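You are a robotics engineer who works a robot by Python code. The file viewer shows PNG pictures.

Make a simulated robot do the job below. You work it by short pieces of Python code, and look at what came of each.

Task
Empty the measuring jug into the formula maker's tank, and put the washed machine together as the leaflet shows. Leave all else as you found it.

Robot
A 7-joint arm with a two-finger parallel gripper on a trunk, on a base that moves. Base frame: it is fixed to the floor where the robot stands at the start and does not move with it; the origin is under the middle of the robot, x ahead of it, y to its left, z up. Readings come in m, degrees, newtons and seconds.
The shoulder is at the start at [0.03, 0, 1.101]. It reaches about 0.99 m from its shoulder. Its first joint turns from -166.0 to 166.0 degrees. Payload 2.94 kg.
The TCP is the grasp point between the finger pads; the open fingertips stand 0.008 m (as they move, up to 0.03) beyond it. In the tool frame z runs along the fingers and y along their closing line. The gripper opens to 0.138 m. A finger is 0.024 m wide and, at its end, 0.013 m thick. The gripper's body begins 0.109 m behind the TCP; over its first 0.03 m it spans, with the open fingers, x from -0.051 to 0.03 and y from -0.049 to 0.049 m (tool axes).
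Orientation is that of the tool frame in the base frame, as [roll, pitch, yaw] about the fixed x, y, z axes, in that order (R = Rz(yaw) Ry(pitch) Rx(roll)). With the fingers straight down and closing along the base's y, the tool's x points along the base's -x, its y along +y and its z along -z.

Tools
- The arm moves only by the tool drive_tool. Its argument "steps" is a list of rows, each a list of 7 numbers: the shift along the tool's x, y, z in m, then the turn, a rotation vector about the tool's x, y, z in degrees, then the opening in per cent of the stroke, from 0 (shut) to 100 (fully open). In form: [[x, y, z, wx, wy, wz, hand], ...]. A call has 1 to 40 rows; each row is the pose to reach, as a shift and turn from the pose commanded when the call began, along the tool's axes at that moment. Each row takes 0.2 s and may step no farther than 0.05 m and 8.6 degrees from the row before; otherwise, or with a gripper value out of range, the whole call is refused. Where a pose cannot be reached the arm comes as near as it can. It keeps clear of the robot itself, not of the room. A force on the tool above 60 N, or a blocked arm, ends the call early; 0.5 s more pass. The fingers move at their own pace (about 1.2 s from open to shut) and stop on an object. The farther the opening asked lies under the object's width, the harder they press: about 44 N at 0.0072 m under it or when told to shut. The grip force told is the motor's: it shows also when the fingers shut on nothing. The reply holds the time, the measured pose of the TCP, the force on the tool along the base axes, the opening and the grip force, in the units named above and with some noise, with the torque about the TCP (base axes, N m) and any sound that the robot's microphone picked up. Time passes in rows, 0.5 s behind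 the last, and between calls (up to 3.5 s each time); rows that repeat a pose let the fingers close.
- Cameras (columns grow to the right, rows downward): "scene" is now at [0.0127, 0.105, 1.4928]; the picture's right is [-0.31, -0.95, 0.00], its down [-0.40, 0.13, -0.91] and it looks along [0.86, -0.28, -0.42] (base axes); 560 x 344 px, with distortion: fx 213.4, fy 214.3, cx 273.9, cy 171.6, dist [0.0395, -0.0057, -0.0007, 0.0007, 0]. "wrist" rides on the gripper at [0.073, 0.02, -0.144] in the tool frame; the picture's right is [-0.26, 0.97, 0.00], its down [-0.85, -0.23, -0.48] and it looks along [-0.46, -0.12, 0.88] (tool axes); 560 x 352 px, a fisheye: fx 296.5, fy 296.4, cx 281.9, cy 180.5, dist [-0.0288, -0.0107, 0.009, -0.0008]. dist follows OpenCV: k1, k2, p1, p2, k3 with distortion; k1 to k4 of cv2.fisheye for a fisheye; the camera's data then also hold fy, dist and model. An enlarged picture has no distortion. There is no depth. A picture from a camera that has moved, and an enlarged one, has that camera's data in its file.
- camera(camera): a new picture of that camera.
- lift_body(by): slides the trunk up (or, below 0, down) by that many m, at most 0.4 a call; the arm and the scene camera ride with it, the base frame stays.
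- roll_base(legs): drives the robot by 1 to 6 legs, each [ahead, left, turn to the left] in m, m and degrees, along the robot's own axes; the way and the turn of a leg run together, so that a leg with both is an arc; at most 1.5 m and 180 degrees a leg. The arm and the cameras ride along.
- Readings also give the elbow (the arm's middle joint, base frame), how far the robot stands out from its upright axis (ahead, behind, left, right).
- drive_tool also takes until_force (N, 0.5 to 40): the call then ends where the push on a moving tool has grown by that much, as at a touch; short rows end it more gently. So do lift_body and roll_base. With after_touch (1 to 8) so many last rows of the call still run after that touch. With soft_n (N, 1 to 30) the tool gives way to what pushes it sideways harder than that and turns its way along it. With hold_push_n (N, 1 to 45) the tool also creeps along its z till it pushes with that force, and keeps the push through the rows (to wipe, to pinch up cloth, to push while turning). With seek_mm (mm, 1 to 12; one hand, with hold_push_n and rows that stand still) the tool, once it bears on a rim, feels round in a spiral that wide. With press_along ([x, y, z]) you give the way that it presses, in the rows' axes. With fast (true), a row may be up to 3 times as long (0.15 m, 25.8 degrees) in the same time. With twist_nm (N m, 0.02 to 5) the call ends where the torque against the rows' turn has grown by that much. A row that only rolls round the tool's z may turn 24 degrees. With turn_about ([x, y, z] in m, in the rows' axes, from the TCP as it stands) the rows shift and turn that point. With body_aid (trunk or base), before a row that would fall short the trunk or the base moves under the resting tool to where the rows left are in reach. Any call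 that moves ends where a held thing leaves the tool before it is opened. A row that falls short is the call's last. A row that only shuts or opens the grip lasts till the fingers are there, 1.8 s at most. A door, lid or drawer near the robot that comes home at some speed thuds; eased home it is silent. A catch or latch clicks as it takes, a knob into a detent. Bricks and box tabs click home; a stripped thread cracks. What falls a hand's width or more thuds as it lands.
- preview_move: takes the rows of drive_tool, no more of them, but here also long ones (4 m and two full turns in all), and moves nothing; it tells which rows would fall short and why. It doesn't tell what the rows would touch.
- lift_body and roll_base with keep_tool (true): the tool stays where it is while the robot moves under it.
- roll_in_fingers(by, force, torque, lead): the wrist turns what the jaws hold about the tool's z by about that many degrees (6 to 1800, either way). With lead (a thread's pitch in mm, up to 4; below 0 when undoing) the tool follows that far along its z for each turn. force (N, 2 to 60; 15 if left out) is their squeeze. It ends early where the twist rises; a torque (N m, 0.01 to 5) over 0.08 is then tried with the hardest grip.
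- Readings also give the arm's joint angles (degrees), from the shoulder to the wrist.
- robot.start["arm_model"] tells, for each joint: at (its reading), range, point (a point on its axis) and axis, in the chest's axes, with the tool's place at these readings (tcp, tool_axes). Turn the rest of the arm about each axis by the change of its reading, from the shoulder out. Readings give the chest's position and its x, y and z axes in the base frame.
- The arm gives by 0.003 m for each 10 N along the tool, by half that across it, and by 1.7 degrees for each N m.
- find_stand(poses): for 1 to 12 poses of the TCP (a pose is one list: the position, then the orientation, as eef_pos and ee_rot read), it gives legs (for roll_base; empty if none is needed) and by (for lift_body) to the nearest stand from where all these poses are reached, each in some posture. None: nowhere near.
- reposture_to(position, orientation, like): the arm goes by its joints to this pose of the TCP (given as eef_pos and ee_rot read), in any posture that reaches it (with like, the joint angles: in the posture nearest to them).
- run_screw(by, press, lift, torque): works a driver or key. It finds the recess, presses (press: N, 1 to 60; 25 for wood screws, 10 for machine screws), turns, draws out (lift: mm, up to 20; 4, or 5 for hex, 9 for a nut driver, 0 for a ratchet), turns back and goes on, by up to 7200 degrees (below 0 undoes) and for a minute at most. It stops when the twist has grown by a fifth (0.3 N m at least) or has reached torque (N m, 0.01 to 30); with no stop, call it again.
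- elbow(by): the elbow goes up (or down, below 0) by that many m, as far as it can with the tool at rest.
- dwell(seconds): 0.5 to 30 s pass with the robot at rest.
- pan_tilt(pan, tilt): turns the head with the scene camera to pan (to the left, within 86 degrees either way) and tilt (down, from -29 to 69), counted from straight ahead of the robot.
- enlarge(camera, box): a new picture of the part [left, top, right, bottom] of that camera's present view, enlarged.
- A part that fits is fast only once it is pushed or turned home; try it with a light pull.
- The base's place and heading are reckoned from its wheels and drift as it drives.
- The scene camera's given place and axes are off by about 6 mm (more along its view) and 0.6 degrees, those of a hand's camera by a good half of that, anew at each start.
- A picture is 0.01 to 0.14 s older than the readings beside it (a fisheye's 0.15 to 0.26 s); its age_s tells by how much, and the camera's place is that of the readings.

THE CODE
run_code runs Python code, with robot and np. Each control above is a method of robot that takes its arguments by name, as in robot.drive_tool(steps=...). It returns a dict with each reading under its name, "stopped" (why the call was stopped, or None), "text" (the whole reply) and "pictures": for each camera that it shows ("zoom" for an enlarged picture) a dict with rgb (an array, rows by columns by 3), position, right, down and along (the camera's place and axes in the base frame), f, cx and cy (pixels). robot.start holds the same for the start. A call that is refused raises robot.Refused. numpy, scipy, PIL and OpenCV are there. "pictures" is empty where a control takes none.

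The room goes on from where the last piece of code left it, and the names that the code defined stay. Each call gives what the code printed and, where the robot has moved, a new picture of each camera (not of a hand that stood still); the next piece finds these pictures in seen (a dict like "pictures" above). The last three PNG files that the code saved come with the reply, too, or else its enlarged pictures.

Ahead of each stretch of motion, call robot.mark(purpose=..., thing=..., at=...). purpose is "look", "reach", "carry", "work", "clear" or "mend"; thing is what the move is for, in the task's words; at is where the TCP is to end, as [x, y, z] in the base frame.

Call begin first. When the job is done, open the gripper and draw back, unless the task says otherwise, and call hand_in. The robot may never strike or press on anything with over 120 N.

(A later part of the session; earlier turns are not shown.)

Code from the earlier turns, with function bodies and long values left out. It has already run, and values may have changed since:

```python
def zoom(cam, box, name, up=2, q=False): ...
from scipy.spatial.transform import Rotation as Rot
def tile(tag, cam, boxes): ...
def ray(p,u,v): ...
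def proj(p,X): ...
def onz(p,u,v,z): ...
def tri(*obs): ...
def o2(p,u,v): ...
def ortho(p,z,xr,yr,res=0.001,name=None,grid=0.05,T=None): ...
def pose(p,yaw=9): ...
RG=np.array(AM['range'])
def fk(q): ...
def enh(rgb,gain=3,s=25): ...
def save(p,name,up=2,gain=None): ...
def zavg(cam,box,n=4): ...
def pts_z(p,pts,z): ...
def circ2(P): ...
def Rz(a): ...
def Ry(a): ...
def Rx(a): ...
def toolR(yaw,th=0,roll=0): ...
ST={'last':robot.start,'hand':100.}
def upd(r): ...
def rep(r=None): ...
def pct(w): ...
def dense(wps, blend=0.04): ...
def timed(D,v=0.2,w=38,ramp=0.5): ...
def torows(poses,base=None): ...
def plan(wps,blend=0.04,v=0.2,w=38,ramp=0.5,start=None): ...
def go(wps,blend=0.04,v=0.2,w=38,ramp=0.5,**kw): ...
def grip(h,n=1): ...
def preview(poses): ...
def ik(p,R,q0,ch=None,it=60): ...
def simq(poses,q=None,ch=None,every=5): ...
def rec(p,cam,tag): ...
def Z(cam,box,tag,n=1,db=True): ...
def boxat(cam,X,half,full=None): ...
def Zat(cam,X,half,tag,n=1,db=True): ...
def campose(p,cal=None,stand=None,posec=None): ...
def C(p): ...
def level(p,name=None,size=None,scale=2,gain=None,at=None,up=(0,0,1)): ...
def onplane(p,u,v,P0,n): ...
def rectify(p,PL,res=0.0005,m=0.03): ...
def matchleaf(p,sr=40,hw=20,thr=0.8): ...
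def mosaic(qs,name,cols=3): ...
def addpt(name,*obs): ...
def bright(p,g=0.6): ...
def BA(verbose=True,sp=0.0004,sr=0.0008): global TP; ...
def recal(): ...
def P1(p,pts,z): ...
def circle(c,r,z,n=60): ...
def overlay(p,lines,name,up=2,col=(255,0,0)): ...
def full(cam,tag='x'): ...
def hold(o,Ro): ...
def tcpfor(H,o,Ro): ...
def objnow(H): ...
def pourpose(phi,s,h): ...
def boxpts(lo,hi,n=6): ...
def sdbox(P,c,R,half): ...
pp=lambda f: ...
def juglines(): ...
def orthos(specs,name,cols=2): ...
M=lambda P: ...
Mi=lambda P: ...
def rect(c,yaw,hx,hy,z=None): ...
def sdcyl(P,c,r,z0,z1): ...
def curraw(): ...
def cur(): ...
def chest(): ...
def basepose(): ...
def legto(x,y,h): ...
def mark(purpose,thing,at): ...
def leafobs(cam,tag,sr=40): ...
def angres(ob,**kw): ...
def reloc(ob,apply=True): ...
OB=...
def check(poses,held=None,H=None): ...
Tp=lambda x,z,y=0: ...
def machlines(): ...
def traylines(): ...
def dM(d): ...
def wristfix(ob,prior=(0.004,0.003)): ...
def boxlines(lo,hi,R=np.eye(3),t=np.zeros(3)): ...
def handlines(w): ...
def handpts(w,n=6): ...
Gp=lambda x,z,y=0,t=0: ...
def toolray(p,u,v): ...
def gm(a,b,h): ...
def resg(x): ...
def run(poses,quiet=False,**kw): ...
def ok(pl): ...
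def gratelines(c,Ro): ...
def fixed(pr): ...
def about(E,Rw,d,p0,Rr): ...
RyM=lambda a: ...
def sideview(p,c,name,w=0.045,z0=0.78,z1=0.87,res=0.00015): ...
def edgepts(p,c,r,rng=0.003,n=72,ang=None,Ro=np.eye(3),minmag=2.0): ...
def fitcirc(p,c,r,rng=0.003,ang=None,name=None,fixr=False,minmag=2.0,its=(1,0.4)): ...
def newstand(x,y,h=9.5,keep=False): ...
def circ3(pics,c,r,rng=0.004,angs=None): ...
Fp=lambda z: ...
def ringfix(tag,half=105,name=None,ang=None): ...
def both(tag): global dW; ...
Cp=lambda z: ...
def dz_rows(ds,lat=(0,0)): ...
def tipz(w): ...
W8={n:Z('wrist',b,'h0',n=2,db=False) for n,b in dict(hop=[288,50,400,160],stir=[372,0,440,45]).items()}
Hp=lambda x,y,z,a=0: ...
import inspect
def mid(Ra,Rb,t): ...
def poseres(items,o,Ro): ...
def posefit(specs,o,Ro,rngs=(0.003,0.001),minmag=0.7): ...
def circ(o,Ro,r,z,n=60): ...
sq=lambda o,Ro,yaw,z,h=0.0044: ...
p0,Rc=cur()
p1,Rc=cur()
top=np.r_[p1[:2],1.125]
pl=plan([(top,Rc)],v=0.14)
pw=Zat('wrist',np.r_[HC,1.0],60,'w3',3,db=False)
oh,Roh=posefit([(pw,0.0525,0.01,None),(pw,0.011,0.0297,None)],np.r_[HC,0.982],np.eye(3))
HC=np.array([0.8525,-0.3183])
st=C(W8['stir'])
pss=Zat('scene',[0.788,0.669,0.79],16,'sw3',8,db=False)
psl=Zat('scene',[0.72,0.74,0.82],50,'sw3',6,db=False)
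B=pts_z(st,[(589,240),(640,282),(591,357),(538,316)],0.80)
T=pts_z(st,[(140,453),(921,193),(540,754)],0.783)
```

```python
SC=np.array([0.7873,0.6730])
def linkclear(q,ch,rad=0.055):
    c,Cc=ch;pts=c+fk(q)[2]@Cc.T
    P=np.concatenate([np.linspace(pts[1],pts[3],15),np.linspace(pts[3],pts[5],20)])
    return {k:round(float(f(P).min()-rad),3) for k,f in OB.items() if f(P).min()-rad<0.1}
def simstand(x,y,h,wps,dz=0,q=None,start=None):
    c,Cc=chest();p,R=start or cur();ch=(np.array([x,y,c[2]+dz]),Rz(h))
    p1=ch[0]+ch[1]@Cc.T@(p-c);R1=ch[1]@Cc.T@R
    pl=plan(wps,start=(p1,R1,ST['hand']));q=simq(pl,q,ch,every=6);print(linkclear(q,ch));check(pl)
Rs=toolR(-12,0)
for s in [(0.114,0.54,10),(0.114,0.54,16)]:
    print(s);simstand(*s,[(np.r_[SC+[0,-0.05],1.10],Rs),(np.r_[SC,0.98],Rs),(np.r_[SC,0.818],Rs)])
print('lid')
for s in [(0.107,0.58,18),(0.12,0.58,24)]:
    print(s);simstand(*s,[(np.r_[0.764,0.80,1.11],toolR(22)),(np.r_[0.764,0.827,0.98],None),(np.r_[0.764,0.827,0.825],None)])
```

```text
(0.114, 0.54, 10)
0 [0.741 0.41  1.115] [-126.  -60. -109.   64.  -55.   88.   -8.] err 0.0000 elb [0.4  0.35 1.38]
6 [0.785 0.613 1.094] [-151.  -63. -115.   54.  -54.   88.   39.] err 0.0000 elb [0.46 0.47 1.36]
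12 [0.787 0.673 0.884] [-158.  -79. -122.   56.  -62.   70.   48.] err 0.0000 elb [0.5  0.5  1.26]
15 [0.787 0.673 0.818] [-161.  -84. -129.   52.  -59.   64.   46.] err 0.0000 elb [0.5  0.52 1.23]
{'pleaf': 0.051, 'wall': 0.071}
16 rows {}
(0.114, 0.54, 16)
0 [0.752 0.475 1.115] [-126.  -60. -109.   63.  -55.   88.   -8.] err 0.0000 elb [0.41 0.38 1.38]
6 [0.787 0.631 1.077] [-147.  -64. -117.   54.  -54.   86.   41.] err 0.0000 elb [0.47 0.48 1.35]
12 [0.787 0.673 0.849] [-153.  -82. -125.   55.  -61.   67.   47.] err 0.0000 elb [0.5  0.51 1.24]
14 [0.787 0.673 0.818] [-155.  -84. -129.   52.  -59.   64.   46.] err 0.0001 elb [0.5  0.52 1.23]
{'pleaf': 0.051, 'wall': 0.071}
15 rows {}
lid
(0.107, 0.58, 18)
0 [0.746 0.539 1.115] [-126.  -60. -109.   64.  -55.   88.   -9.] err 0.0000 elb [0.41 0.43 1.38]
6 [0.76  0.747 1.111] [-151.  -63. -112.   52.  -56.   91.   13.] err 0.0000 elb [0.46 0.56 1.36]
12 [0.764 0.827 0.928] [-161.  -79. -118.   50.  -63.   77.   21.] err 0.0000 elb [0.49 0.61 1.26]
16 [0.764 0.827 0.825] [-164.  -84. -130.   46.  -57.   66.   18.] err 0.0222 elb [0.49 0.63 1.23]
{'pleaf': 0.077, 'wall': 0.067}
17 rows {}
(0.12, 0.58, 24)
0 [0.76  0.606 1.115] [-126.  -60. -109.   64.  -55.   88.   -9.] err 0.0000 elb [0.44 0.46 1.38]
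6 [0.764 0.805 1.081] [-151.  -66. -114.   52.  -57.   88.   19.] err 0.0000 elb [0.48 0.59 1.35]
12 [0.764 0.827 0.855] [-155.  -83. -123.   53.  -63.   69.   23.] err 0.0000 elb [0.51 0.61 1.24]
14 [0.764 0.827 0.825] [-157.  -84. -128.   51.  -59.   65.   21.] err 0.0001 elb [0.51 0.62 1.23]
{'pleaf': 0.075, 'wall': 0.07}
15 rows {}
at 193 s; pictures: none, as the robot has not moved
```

```python
mark('reach','green stirrer',np.r_[SC,0.818])
r=newstand(0.114,0.54,15)
ob=leafobs('scene','s_st');print(len(ob))
if len(ob)>8: reloc(ob)
print(basepose(),cur()[0])
```

```text
clock 199.4 | stopped None | eef_pos [0.7614, 0.4251, 1.1172] | ee_rot [179.6, 0.0, -152.4] | contact_force [-0.1, 0.8, -0.4] | wrist_torque [0.03, 0.05, -0.01] | opening 0.0317 | finger_force 0.0 | joint angles [-125.8, -60.1, -109.0, 63.4, -54.7, 88.5, -9.8] | elbow [0.4205, 0.3434, 1.3815] | robot x, y, heading [0.1261, 0.5126, 14.1] | chest position [0.1264, 0.5138, 1.2101]
28
n 28 stand [0.0004 0.0047 0.0933] rms mm 0.18 shift at machine [0.0009 0.006 ]
[ 0.1257  0.5175 14.1933] [0.7612 0.431  1.1172]
at 199 s; pictures: scene, wrist, 911_zoom.png, 912_zoom.png, 913_zoom.png
```

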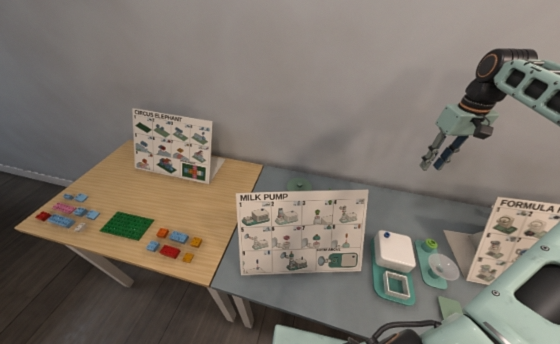

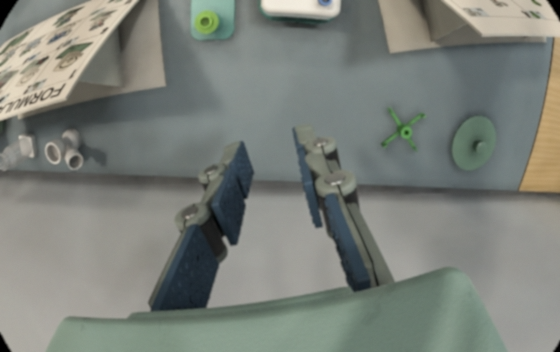

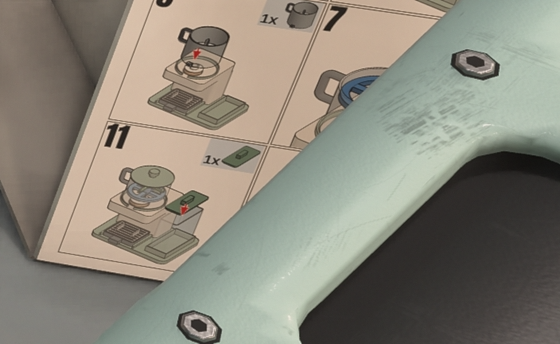

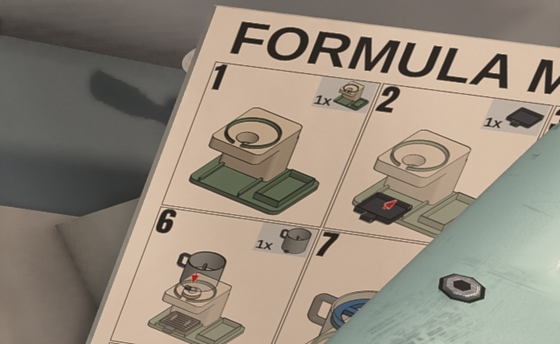

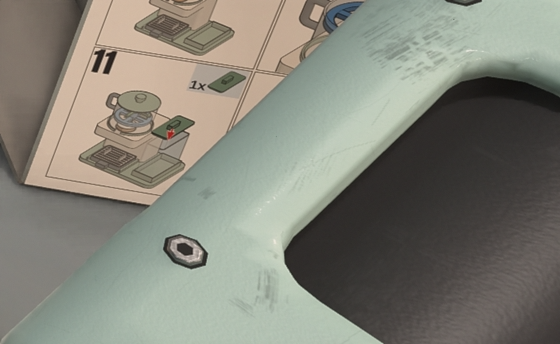

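```python
p1_=Zat('wrist',np.r_[SC,0.79],32,'st1',3,db=False)
c_,_=fitcirc(p1_,np.r_[SC,0.80],0.011,0.004,name='a.png',minmag=0.7)
LID1=Zat('wrist',[0.764,0.827,0.79],36,'st1',4,db=False);save(LID1,'b.png')
LID2=Zat('scene',[0.764,0.827,0.80],18,'s_st',6,db=False);save(LID2,'c.png')
SC1=c_[:2]
Rs=toolR(-12,0)
p0,Rc=cur()
wps=[(np.r_[SC1+[0,-0.06],1.07],mid(Rc,Rs,0.7),pct(0.036)),(np.r_[SC1,0.96],Rs,pct(0.04)),(np.r_[SC1,0.855],Rs,pct(0.04))]
pl=plan(wps+[(np.r_[SC1,0.817],Rs)],blend=0.06);check(pl);print(ok(pl))
q=simq(pl);print(linkclear(q,chest()))
```

```text
circle [0.7893 0.67   0.8   ] r 0.0111 inl 72 / 72
14 rows {}
wrist dist 0.639..0.662 every row is in reach
True
0 [0.762 0.439 1.115] [-127.  -60. -109.   64.  -55.   88.   -8.] err 0.0001 elb [0.42 0.35 1.38]
5 [0.787 0.603 1.06 ] [-145.  -64. -115.   60.  -55.   83.   31.] err 0.0000 elb [0.48 0.44 1.35]
10 [0.789 0.67  0.885] [-154.  -78. -123.   59.  -61.   69.   51.] err 0.0000 elb [0.51 0.48 1.26]
13 [0.789 0.67  0.817] [-157.  -84. -128.   55.  -61.   64.   49.] err 0.0000 elb [0.52 0.5  1.23]
{'pleaf': 0.052, 'wall': 0.069}
at 199 s; pictures: scene, wrist, a.png, b.png, c.png
```

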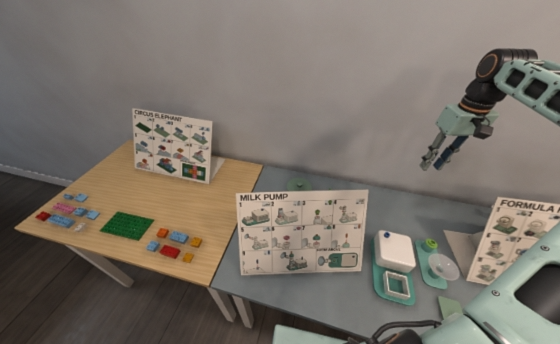

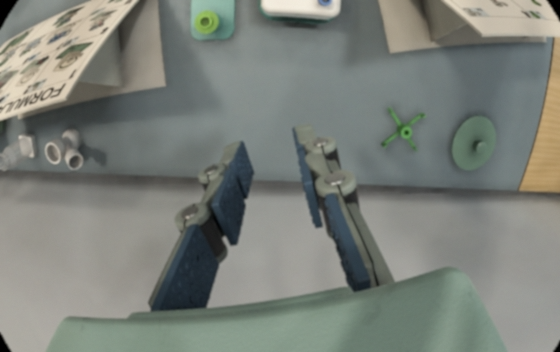

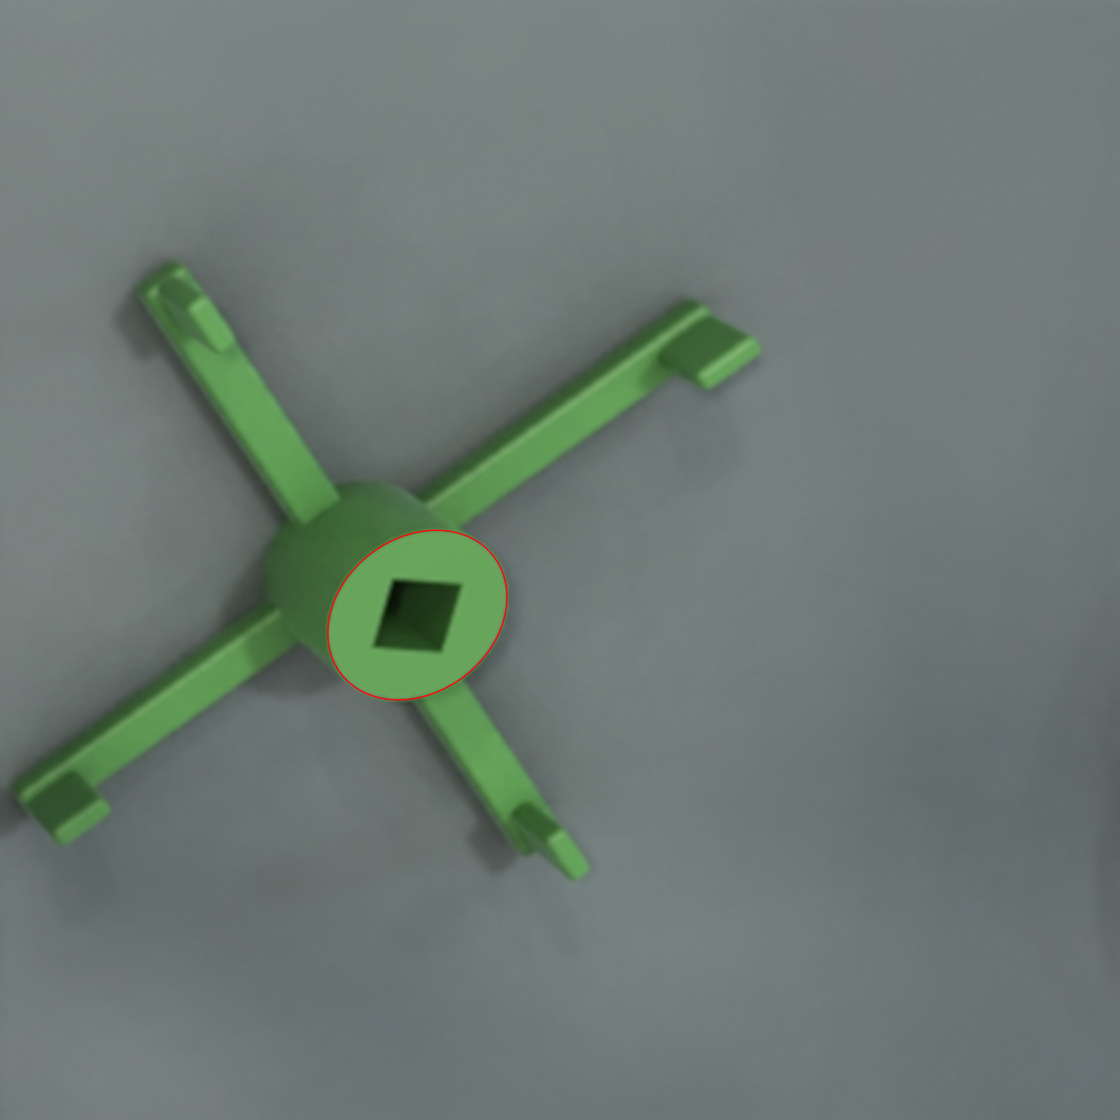

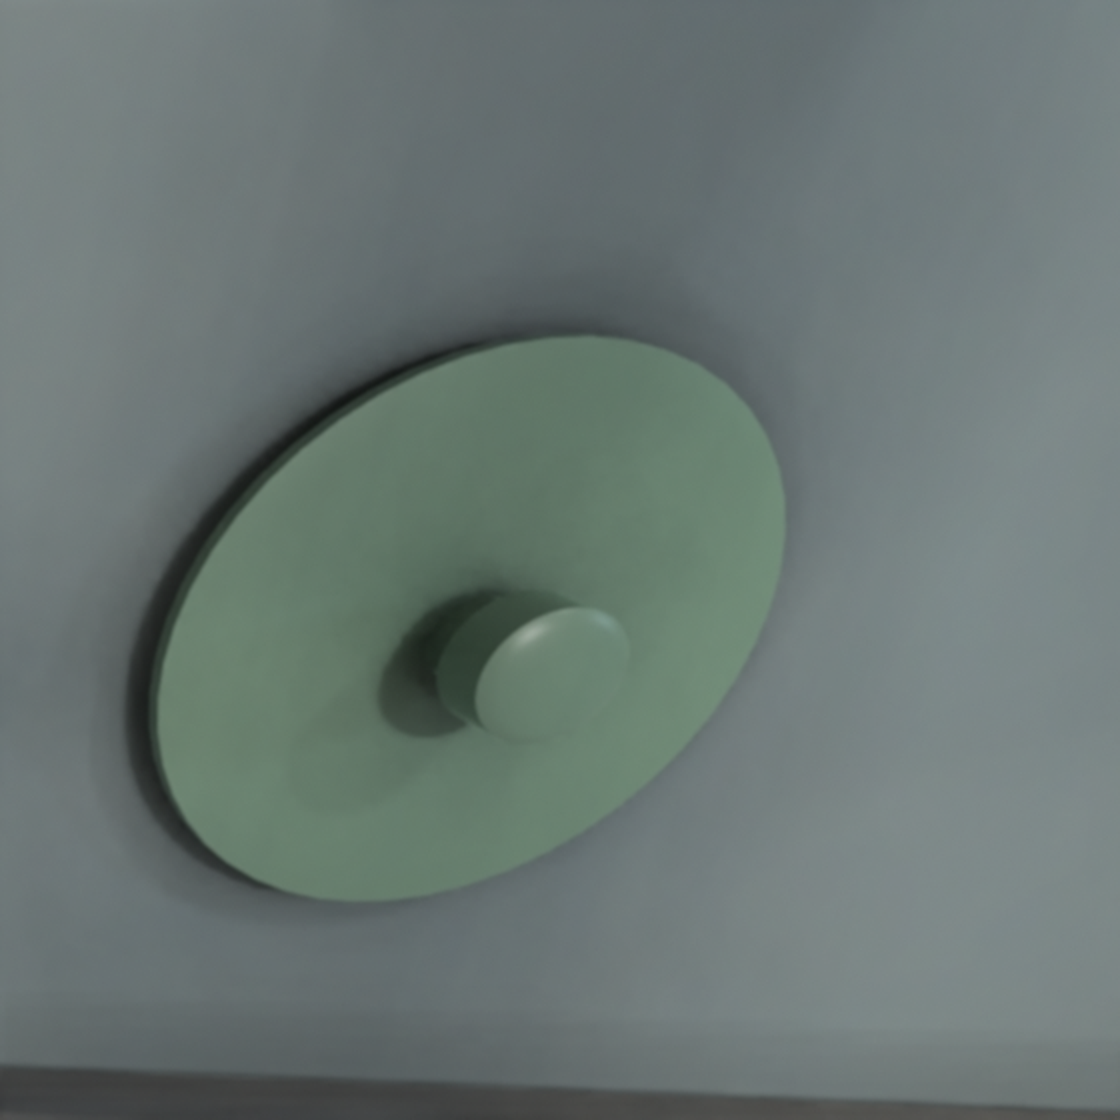

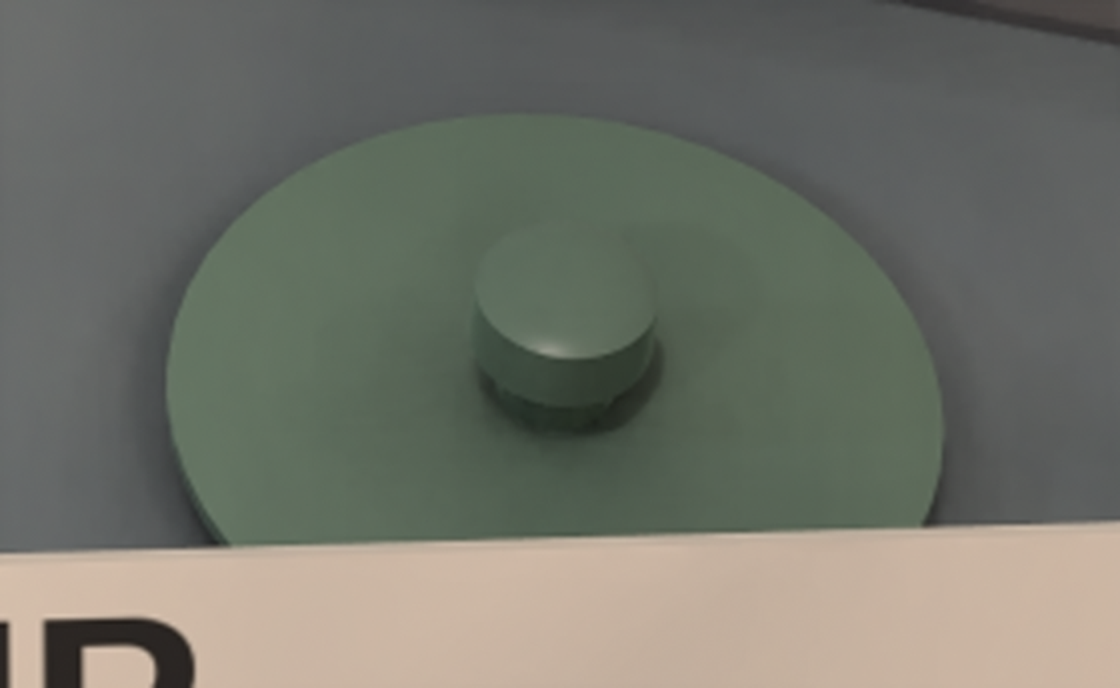

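```python
pl=plan(wps,blend=0.06);r=run(pl)
p2_=Zat('wrist',np.r_[SC1,0.795],80,'st2',2,db=False)
p3_=Zat('wrist',np.r_[SC1,0.80],28,'st2',3,db=False)
c2_,r2_=fitcirc(p3_,np.r_[SC1,0.80],0.011,0.004,minmag=0.7)
X=circ3([p3_,p1_],c2_,0.011,0.003)
os_,_=posefit([(p3_,0.011,0.0,None)],c2_,np.eye(3),rngs=(0.001,0.0005))
arms=lambda o,Ro,yaw,z=0.004:[o+rect([0,0,z],yaw+45+a,0.05,0.003)@Ro.T for a in (0,90)]
overlay(p2_,arms(c2_-[0,0,0.02],np.eye(3),8.2)+[sq(c2_,np.eye(3),8.2,0)],'a.png')
print(cur())
```

```text
clock 202.4 | stopped None | eef_pos [0.7895, 0.6614, 0.8542] | ee_rot [-179.9, -0.3, 168.1] | contact_force [-0.6, 1.0, -0.3] | wrist_torque [0.0, -0.01, 0.01] | opening 0.0389 | finger_force 0.0 | joint angles [-155.1, -81.0, -124.8, 57.1, -61.5, 67.4, 49.6] | elbow [0.5117, 0.4848, 1.2454] | robot x, y, heading [0.126, 0.5128, 14.1] | chest position [0.1265, 0.5142, 1.2101]
    joints allow a turn about the tool's z of [130.0, -220.0]
circle [0.7879 0.6704 0.8   ] r 0.0111 inl 66 / 72
circle [0.7879 0.6704 0.8   ] r 0.0111 inl 65 / 68
circle [0.7893 0.67   0.8   ] r 0.0110 inl 72 / 72
3d [0.7888 0.6703 0.7991] [0.0006, 0.0006]
pose [0.7876 0.6706 0.801 ] axis [ 0.0052 -0.0059  1.    ] med mm [-0.01] [72]
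(array([0.7889, 0.6674, 0.8542]), array([[-0.9788,  0.2046, -0.0055],
       [ 0.2046,  0.9788, -0.0006],
       [ 0.0052, -0.0017, -1.    ]]))
at 202 s; pictures: scene, wrist, a.png
```

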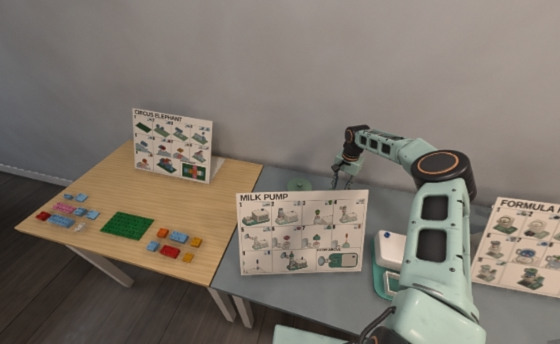

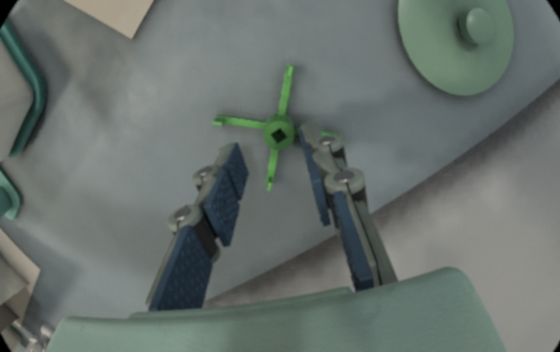

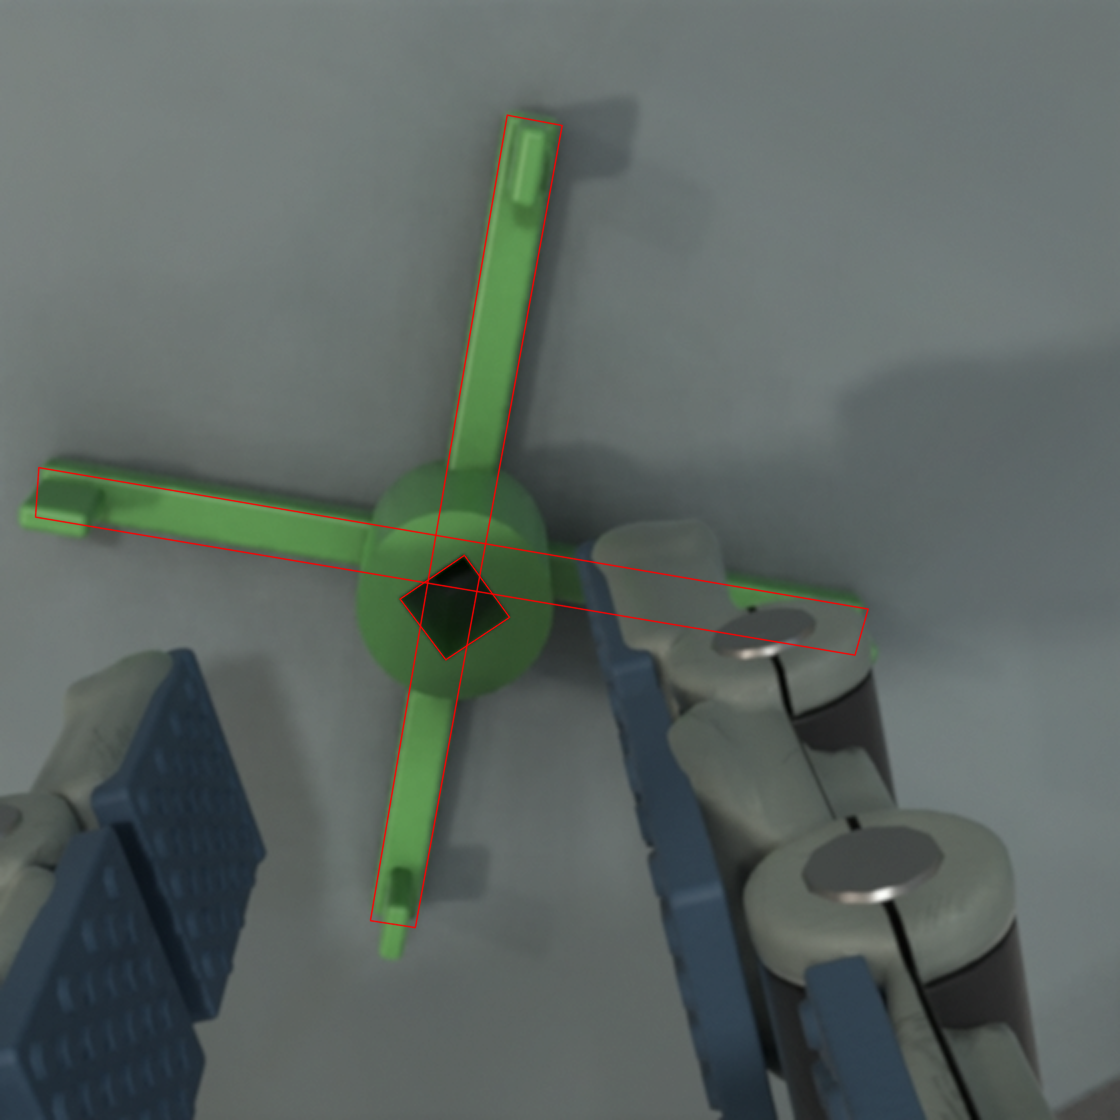

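```python
LID3=Zat('wrist',[0.764,0.827,0.80],60,'st2',3,db=False)
Gs=np.r_[0.7881,0.6704,0.788+tipz(0.022)]
mark('reach','green stirrer',Gs)
pl=plan([(Gs,Rs,pct(0.035))],v=0.07);print(ok(pl))
r=run(pl)
if abs(r['contact_force'][2])<3:
    r=grip(pct(0.014))
print(cur()[0],Gs)
p2_=Zat('wrist',np.r_[SC1,0.795],95,'st3',2,db=False)
p3_=Zat('wrist',np.r_[SC1,0.80],28,'st3',3,db=False)
c3_,r3_=fitcirc(p3_,np.r_[cur()[0][:2],0.80],0.011,0.003,minmag=0.5)
overlay(p2_,arms(c3_-[0,0,0.02],np.eye(3),8.2),'a.png');overlay(p3_,[circle(c3_,0.011,0.8),sq(c3_,np.eye(3),8.2,0)],'b.png');save(LID3,'c.png')
```

```text
wrist dist 0.656..0.660 every row is in reach
True
clock 204.0 | stopped None | eef_pos [0.7879, 0.6659, 0.8196] | ee_rot [179.8, 0.2, 167.6] | contact_force [0.0, 1.1, 0.3] | wrist_torque [0.04, 0.02, 0.04] | opening 0.0355 | finger_force 0.1 | joint angles [-156.0, -84.2, -125.9, 55.8, -62.9, 64.6, 50.3] | elbow [0.5149, 0.4889, 1.2244] | robot x, y, heading [0.126, 0.5128, 14.1] | chest position [0.1265, 0.5141, 1.2101]
    joints allow a turn about the tool's z of [130.0, -220.0]
clock 205.2 | stopped None | eef_pos [0.788, 0.6666, 0.8191] | ee_rot [179.8, 0.2, 167.6] | contact_force [0.1, 0.3, 0.4] | wrist_torque [-0.01, 0.0, 0.0] | opening 0.0222 | finger_force 43.1 | joint angles [-156.1, -84.1, -125.9, 55.9, -62.9, 64.6, 50.5] | elbow [0.5149, 0.4889, 1.2244] | robot x, y, heading [0.126, 0.5128, 14.1] | chest position [0.1265, 0.5142, 1.2101]
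    mean force [-0.04, 0.03, 0.17]
    joints allow a turn about the tool's z of [130.0, -220.0]
[0.7874 0.6726 0.8191] [0.7881 0.6704 0.8193]
circle [0.7883 0.6711 0.8   ] r 0.0111 inl 51 / 69
at 205 s; pictures: scene, wrist, a.png, b.png, c.png
```

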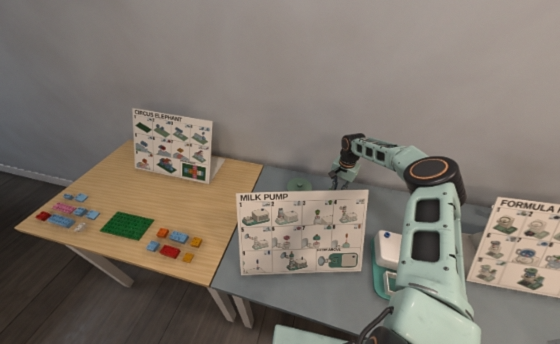

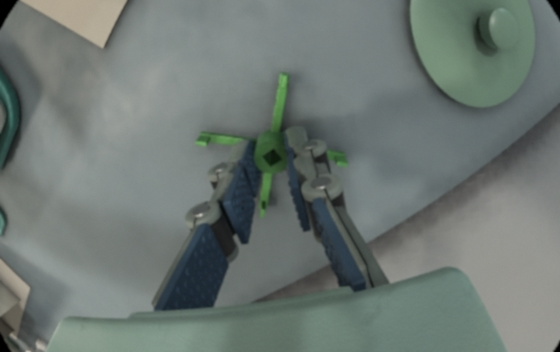

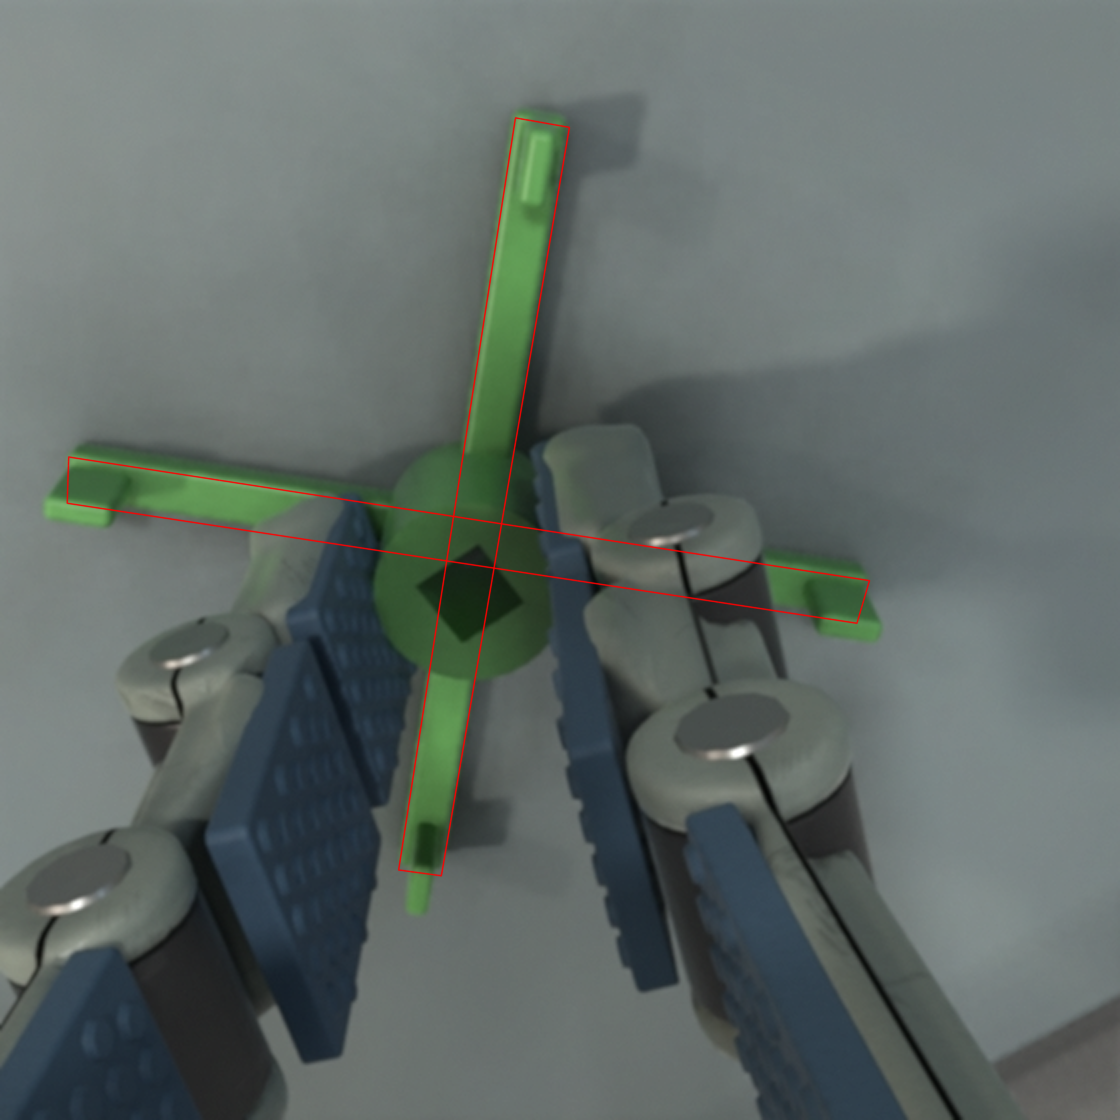

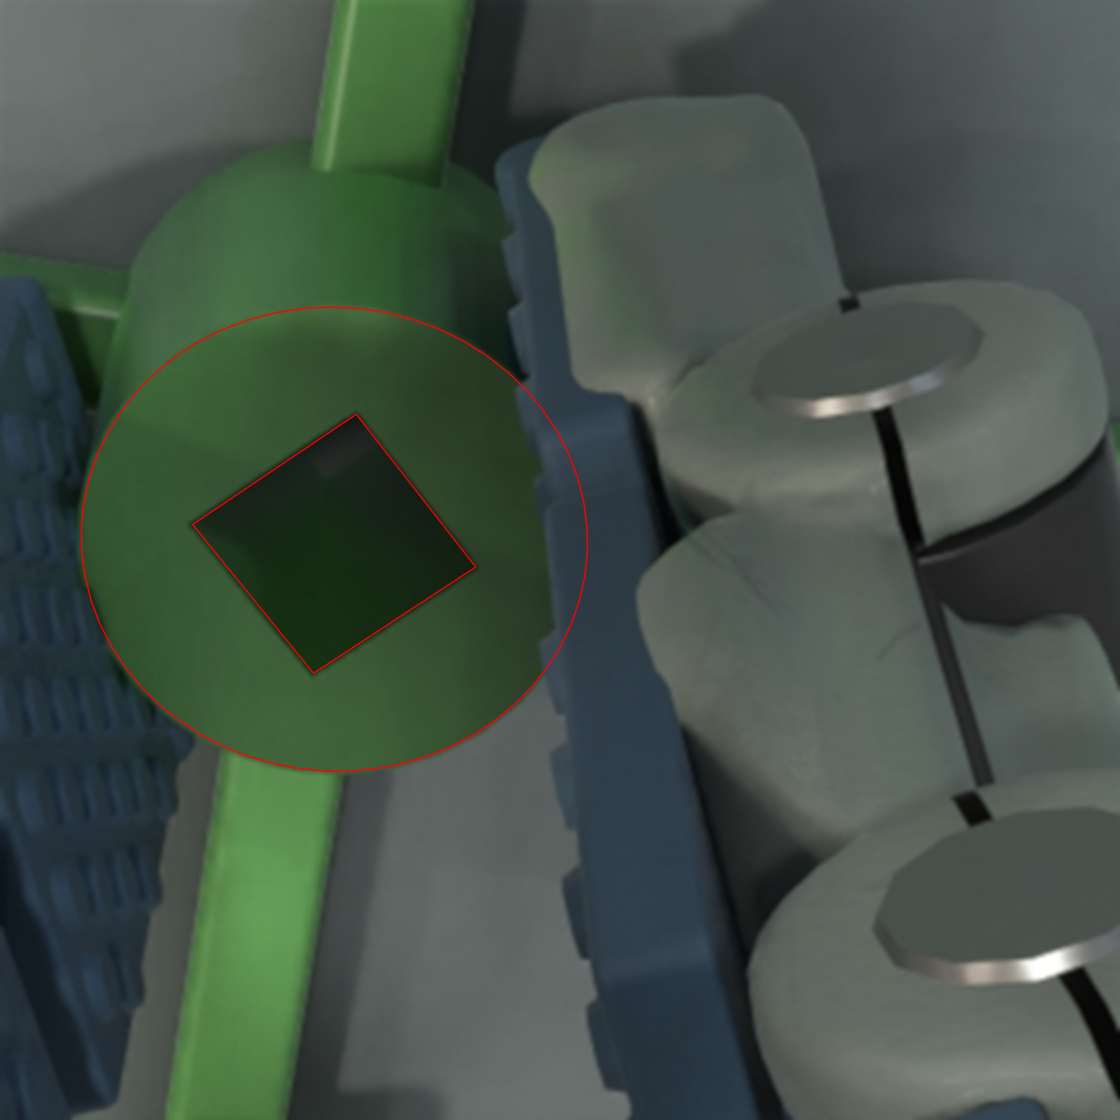

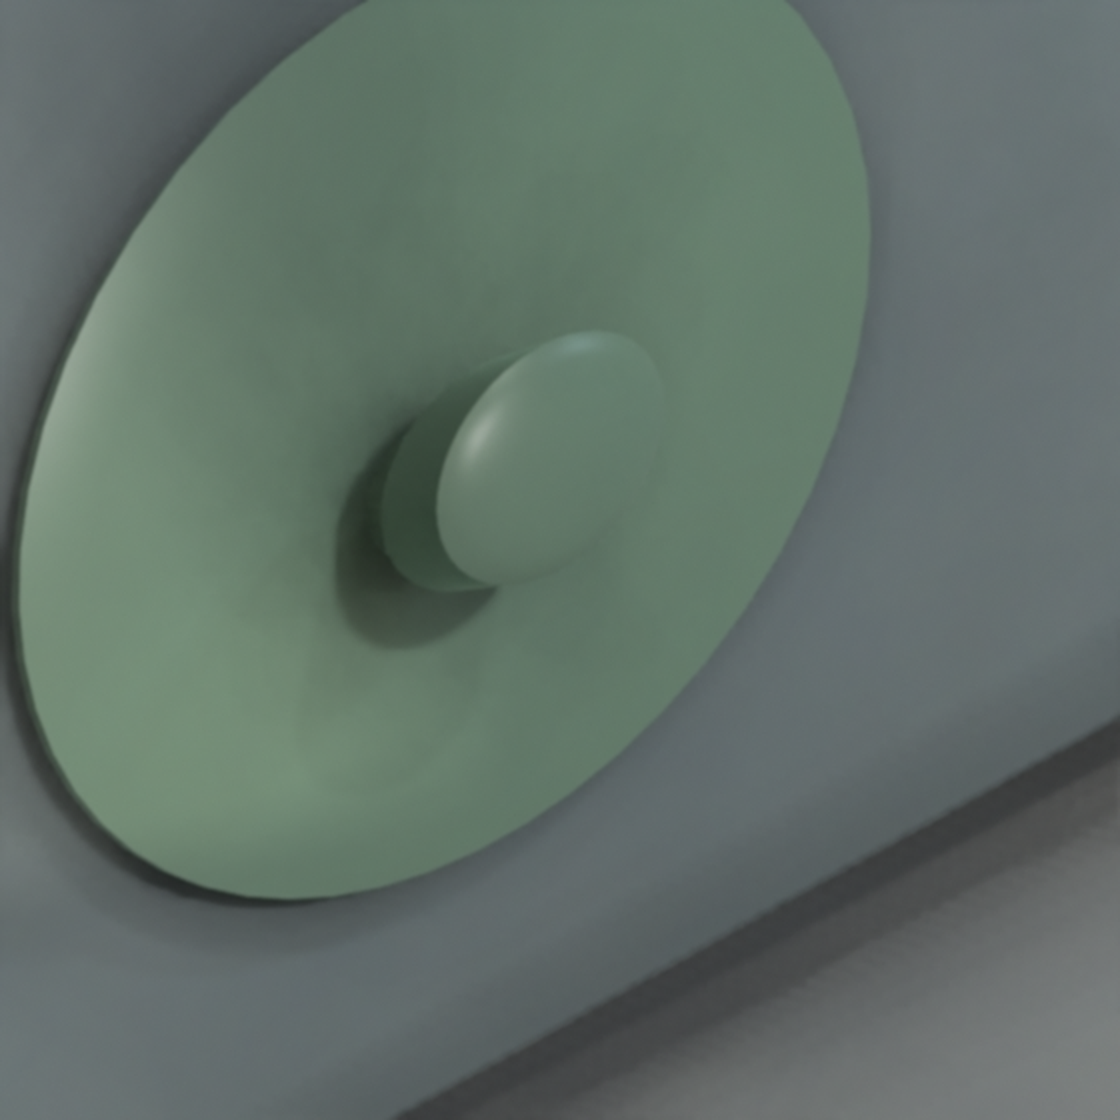

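```python
Hs=hold([0.7883,0.6711,0.780],Rz(8.2))
LID4=Zat('wrist',[0.764,0.822,0.80],70,'st3',3,db=False)
stirpts=np.concatenate([circle((0,0),0.05,z,24) for z in (0,0.014)])
def relpose(p,R,stand):
    b=basepose();Q=Rz(b[2]-stand[2]);return np.r_[b[:2],0]+Q@(np.array(p)-np.r_[stand[:2],0]),Q@R
SM=np.array([0.228,-0.172,9.0])
dW=np.array([0.0005,0.0008,0])
pa,Ra=fixed(tcpfor(Hs,np.r_[HC,1.095],Rz(50.8)))
pt,Rt_=relpose(pa,Ra,SM)
p0,Rc=cur()
pl=plan([(p0+[0,0,0.06],Rc),(np.r_[p0[:2]+[0,-0.05],1.06],mid(Rc,Rt_,0.45)),(pt,Rt_)],blend=0.08)
check(pl,stirpts,Hs)
if ok(pl):
    mark('carry','green stirrer',np.r_[HC,1.05])
    r=run(pl)
    if not r['stopped'] and cur()[0][2]>1.125:
        r=newstand(SM[0]+0.004,SM[1]-0.012,SM[2]-0.3)
        ob=leafobs('scene','s_m2');reloc(ob);print(basepose(),objnow(Hs)[0])
        save(full('scene'),'a.png')
```

```text
14 rows {}
wrist dist 0.637..0.657 every row is in reach
clock 208.5 | stopped None | eef_pos [0.7591, 0.4225, 1.1365] | ee_rot [179.9, 0.1, -144.6] | contact_force [1.1, -0.8, -0.7] | wrist_torque [-0.02, 0.04, -0.05] | opening 0.0222 | finger_force 42.9 | joint angles [-125.6, -59.8, -106.8, 61.9, -55.6, 90.8, -17.8] | elbow [0.4172, 0.3425, 1.384] | robot x, y, heading [0.126, 0.5128, 14.1] | chest position [0.1255, 0.5167, 1.2111]
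    joints allow a turn about the tool's z of [200.0, -160.0]
clock 215.0 | stopped None | eef_pos [0.8647, -0.2886, 1.1354] | ee_rot [179.9, 0.1, -148.4] | contact_force [-0.1, 1.0, -0.1] | wrist_torque [0.0, 0.0, -0.03] | opening 0.0222 | finger_force 43.4 | joint angles [-125.6, -59.7, -106.9, 62.1, -55.6, 90.7, -17.7] | elbow [0.5204, -0.3518, 1.3829] | robot x, y, heading [0.2402, -0.1611, 10.3] | chest position [0.2384, -0.1573, 1.2114]
n 69 stand [ 0.0019 -0.003   0.0337] rms mm 0.35 shift at machine [ 0.0021 -0.0025]
[ 0.2422 -0.164  10.3337] [ 0.8685 -0.2916  1.0963]
at 215 s; pictures: scene, wrist, a.png
```

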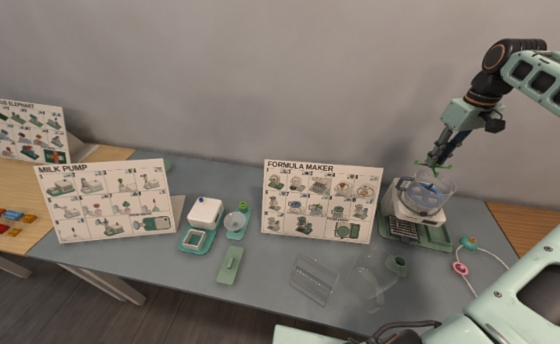

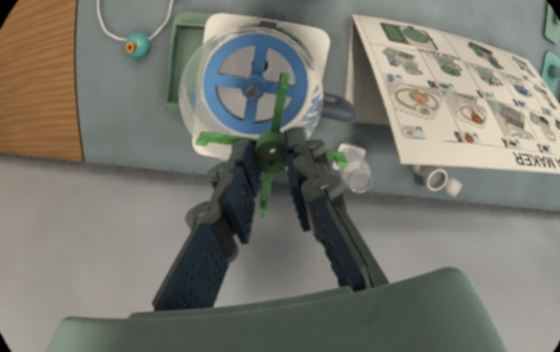

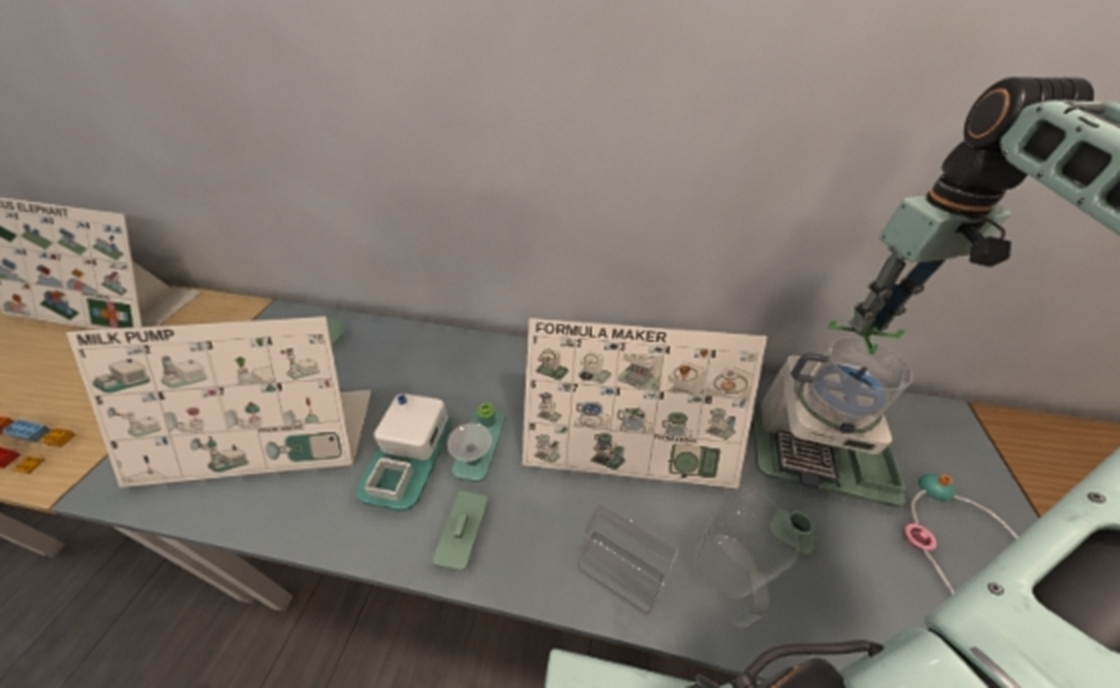

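```python
both('m2')
pa,Ra=fixed(tcpfor(Hs,np.r_[HC,1.052],Rz(50.8)))
pl=plan([(pa+[0,0,0.024],Ra),(pa,Ra)],blend=0.012,v=0.06);print(ok(pl))
r=run(pl)
both('m3')
o,Ro=objnow(Hs);o=o+dW;yw=Rot.from_matrix(Ro).as_euler('xyz',degrees=True);print(o,yw)
pw=Zat('wrist',o,100,'m3',3,db=False);ph=Zat('wrist',o+[0,0,0.02],28,'m3',3,db=False)
ps=Zat('scene',np.r_[HC,1.045],26,'sm3',6,db=False)
oh,Roh=posefit([(pw,0.0525,0.01,None),(pw,0.04,0.01,None)],np.r_[HC,0.9805],np.eye(3))
cs_,_=fitcirc(ph,o+[0,0,0.02],0.011,0.002,minmag=0.5)
overlay(pw,[circ(oh,Roh,0.0525,0.01),circ(oh,Roh,0.04,0.01)]+arms(cs_-[0,0,0.02],np.eye(3),yw[2]),'a.png')
overlay(ps,arms(cs_-[0,0,0.02],np.eye(3),yw[2])+[circle(cs_,0.011,cs_[2]-0.02),[np.r_[HC,1.01],np.r_[HC,1.043]]],'b.png')
```

```text
n 148 cam [ 0.3 -1.9  0. ] [ 0.07 -0.01 -0.  ] true-minus-read at tcp mm [ 0.3 -1.7  0. ] rms 0.32
n 73 cam [-0.3 -2.2 -0.4] [ 0.11 -0.03  0.1 ] true-minus-read at tcp mm [ 0.5 -0.2 -0.5] rms 0.36
wrist dist 0.621..0.642 every row is in reach
True
clock 216.8 | stopped None | eef_pos [0.8509, -0.3147, 1.091] | ee_rot [179.9, 0.1, -149.7] | contact_force [-0.3, 0.6, -0.5] | wrist_torque [0.0, -0.03, -0.01] | opening 0.0222 | finger_force 42.7 | joint angles [-120.3, -61.4, -107.7, 69.3, -56.9, 85.2, -15.9] | elbow [0.5042, -0.376, 1.3753] | robot x, y, heading [0.2402, -0.1612, 10.3] | chest position [0.2386, -0.1577, 1.2114]
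    joints allow a turn about the tool's z of [200.0, -160.0]
n 112 cam [0.7 1.4 2. ] [-0.01  0.05  0.01] true-minus-read at tcp mm [0.6 1.4 1.9] rms 0.34
n 73 cam [-0.4 -2.2 -0.5] [ 0.11 -0.05  0.1 ] true-minus-read at tcp mm [ 0.5 -0.2 -0.6] rms 0.35
[ 0.8552 -0.3164  1.0538] [-0.0586  0.1287 50.8401]
pose [ 0.8525 -0.3185  0.9796] axis [-0.0007  0.0031  1.    ] med mm [0.01, -0.01] [64, 58]
circle [ 0.8535 -0.3172  1.0738] r 0.0111 inl 54 / 66
at 217 s; pictures: scene, wrist, a.png, b.png
```

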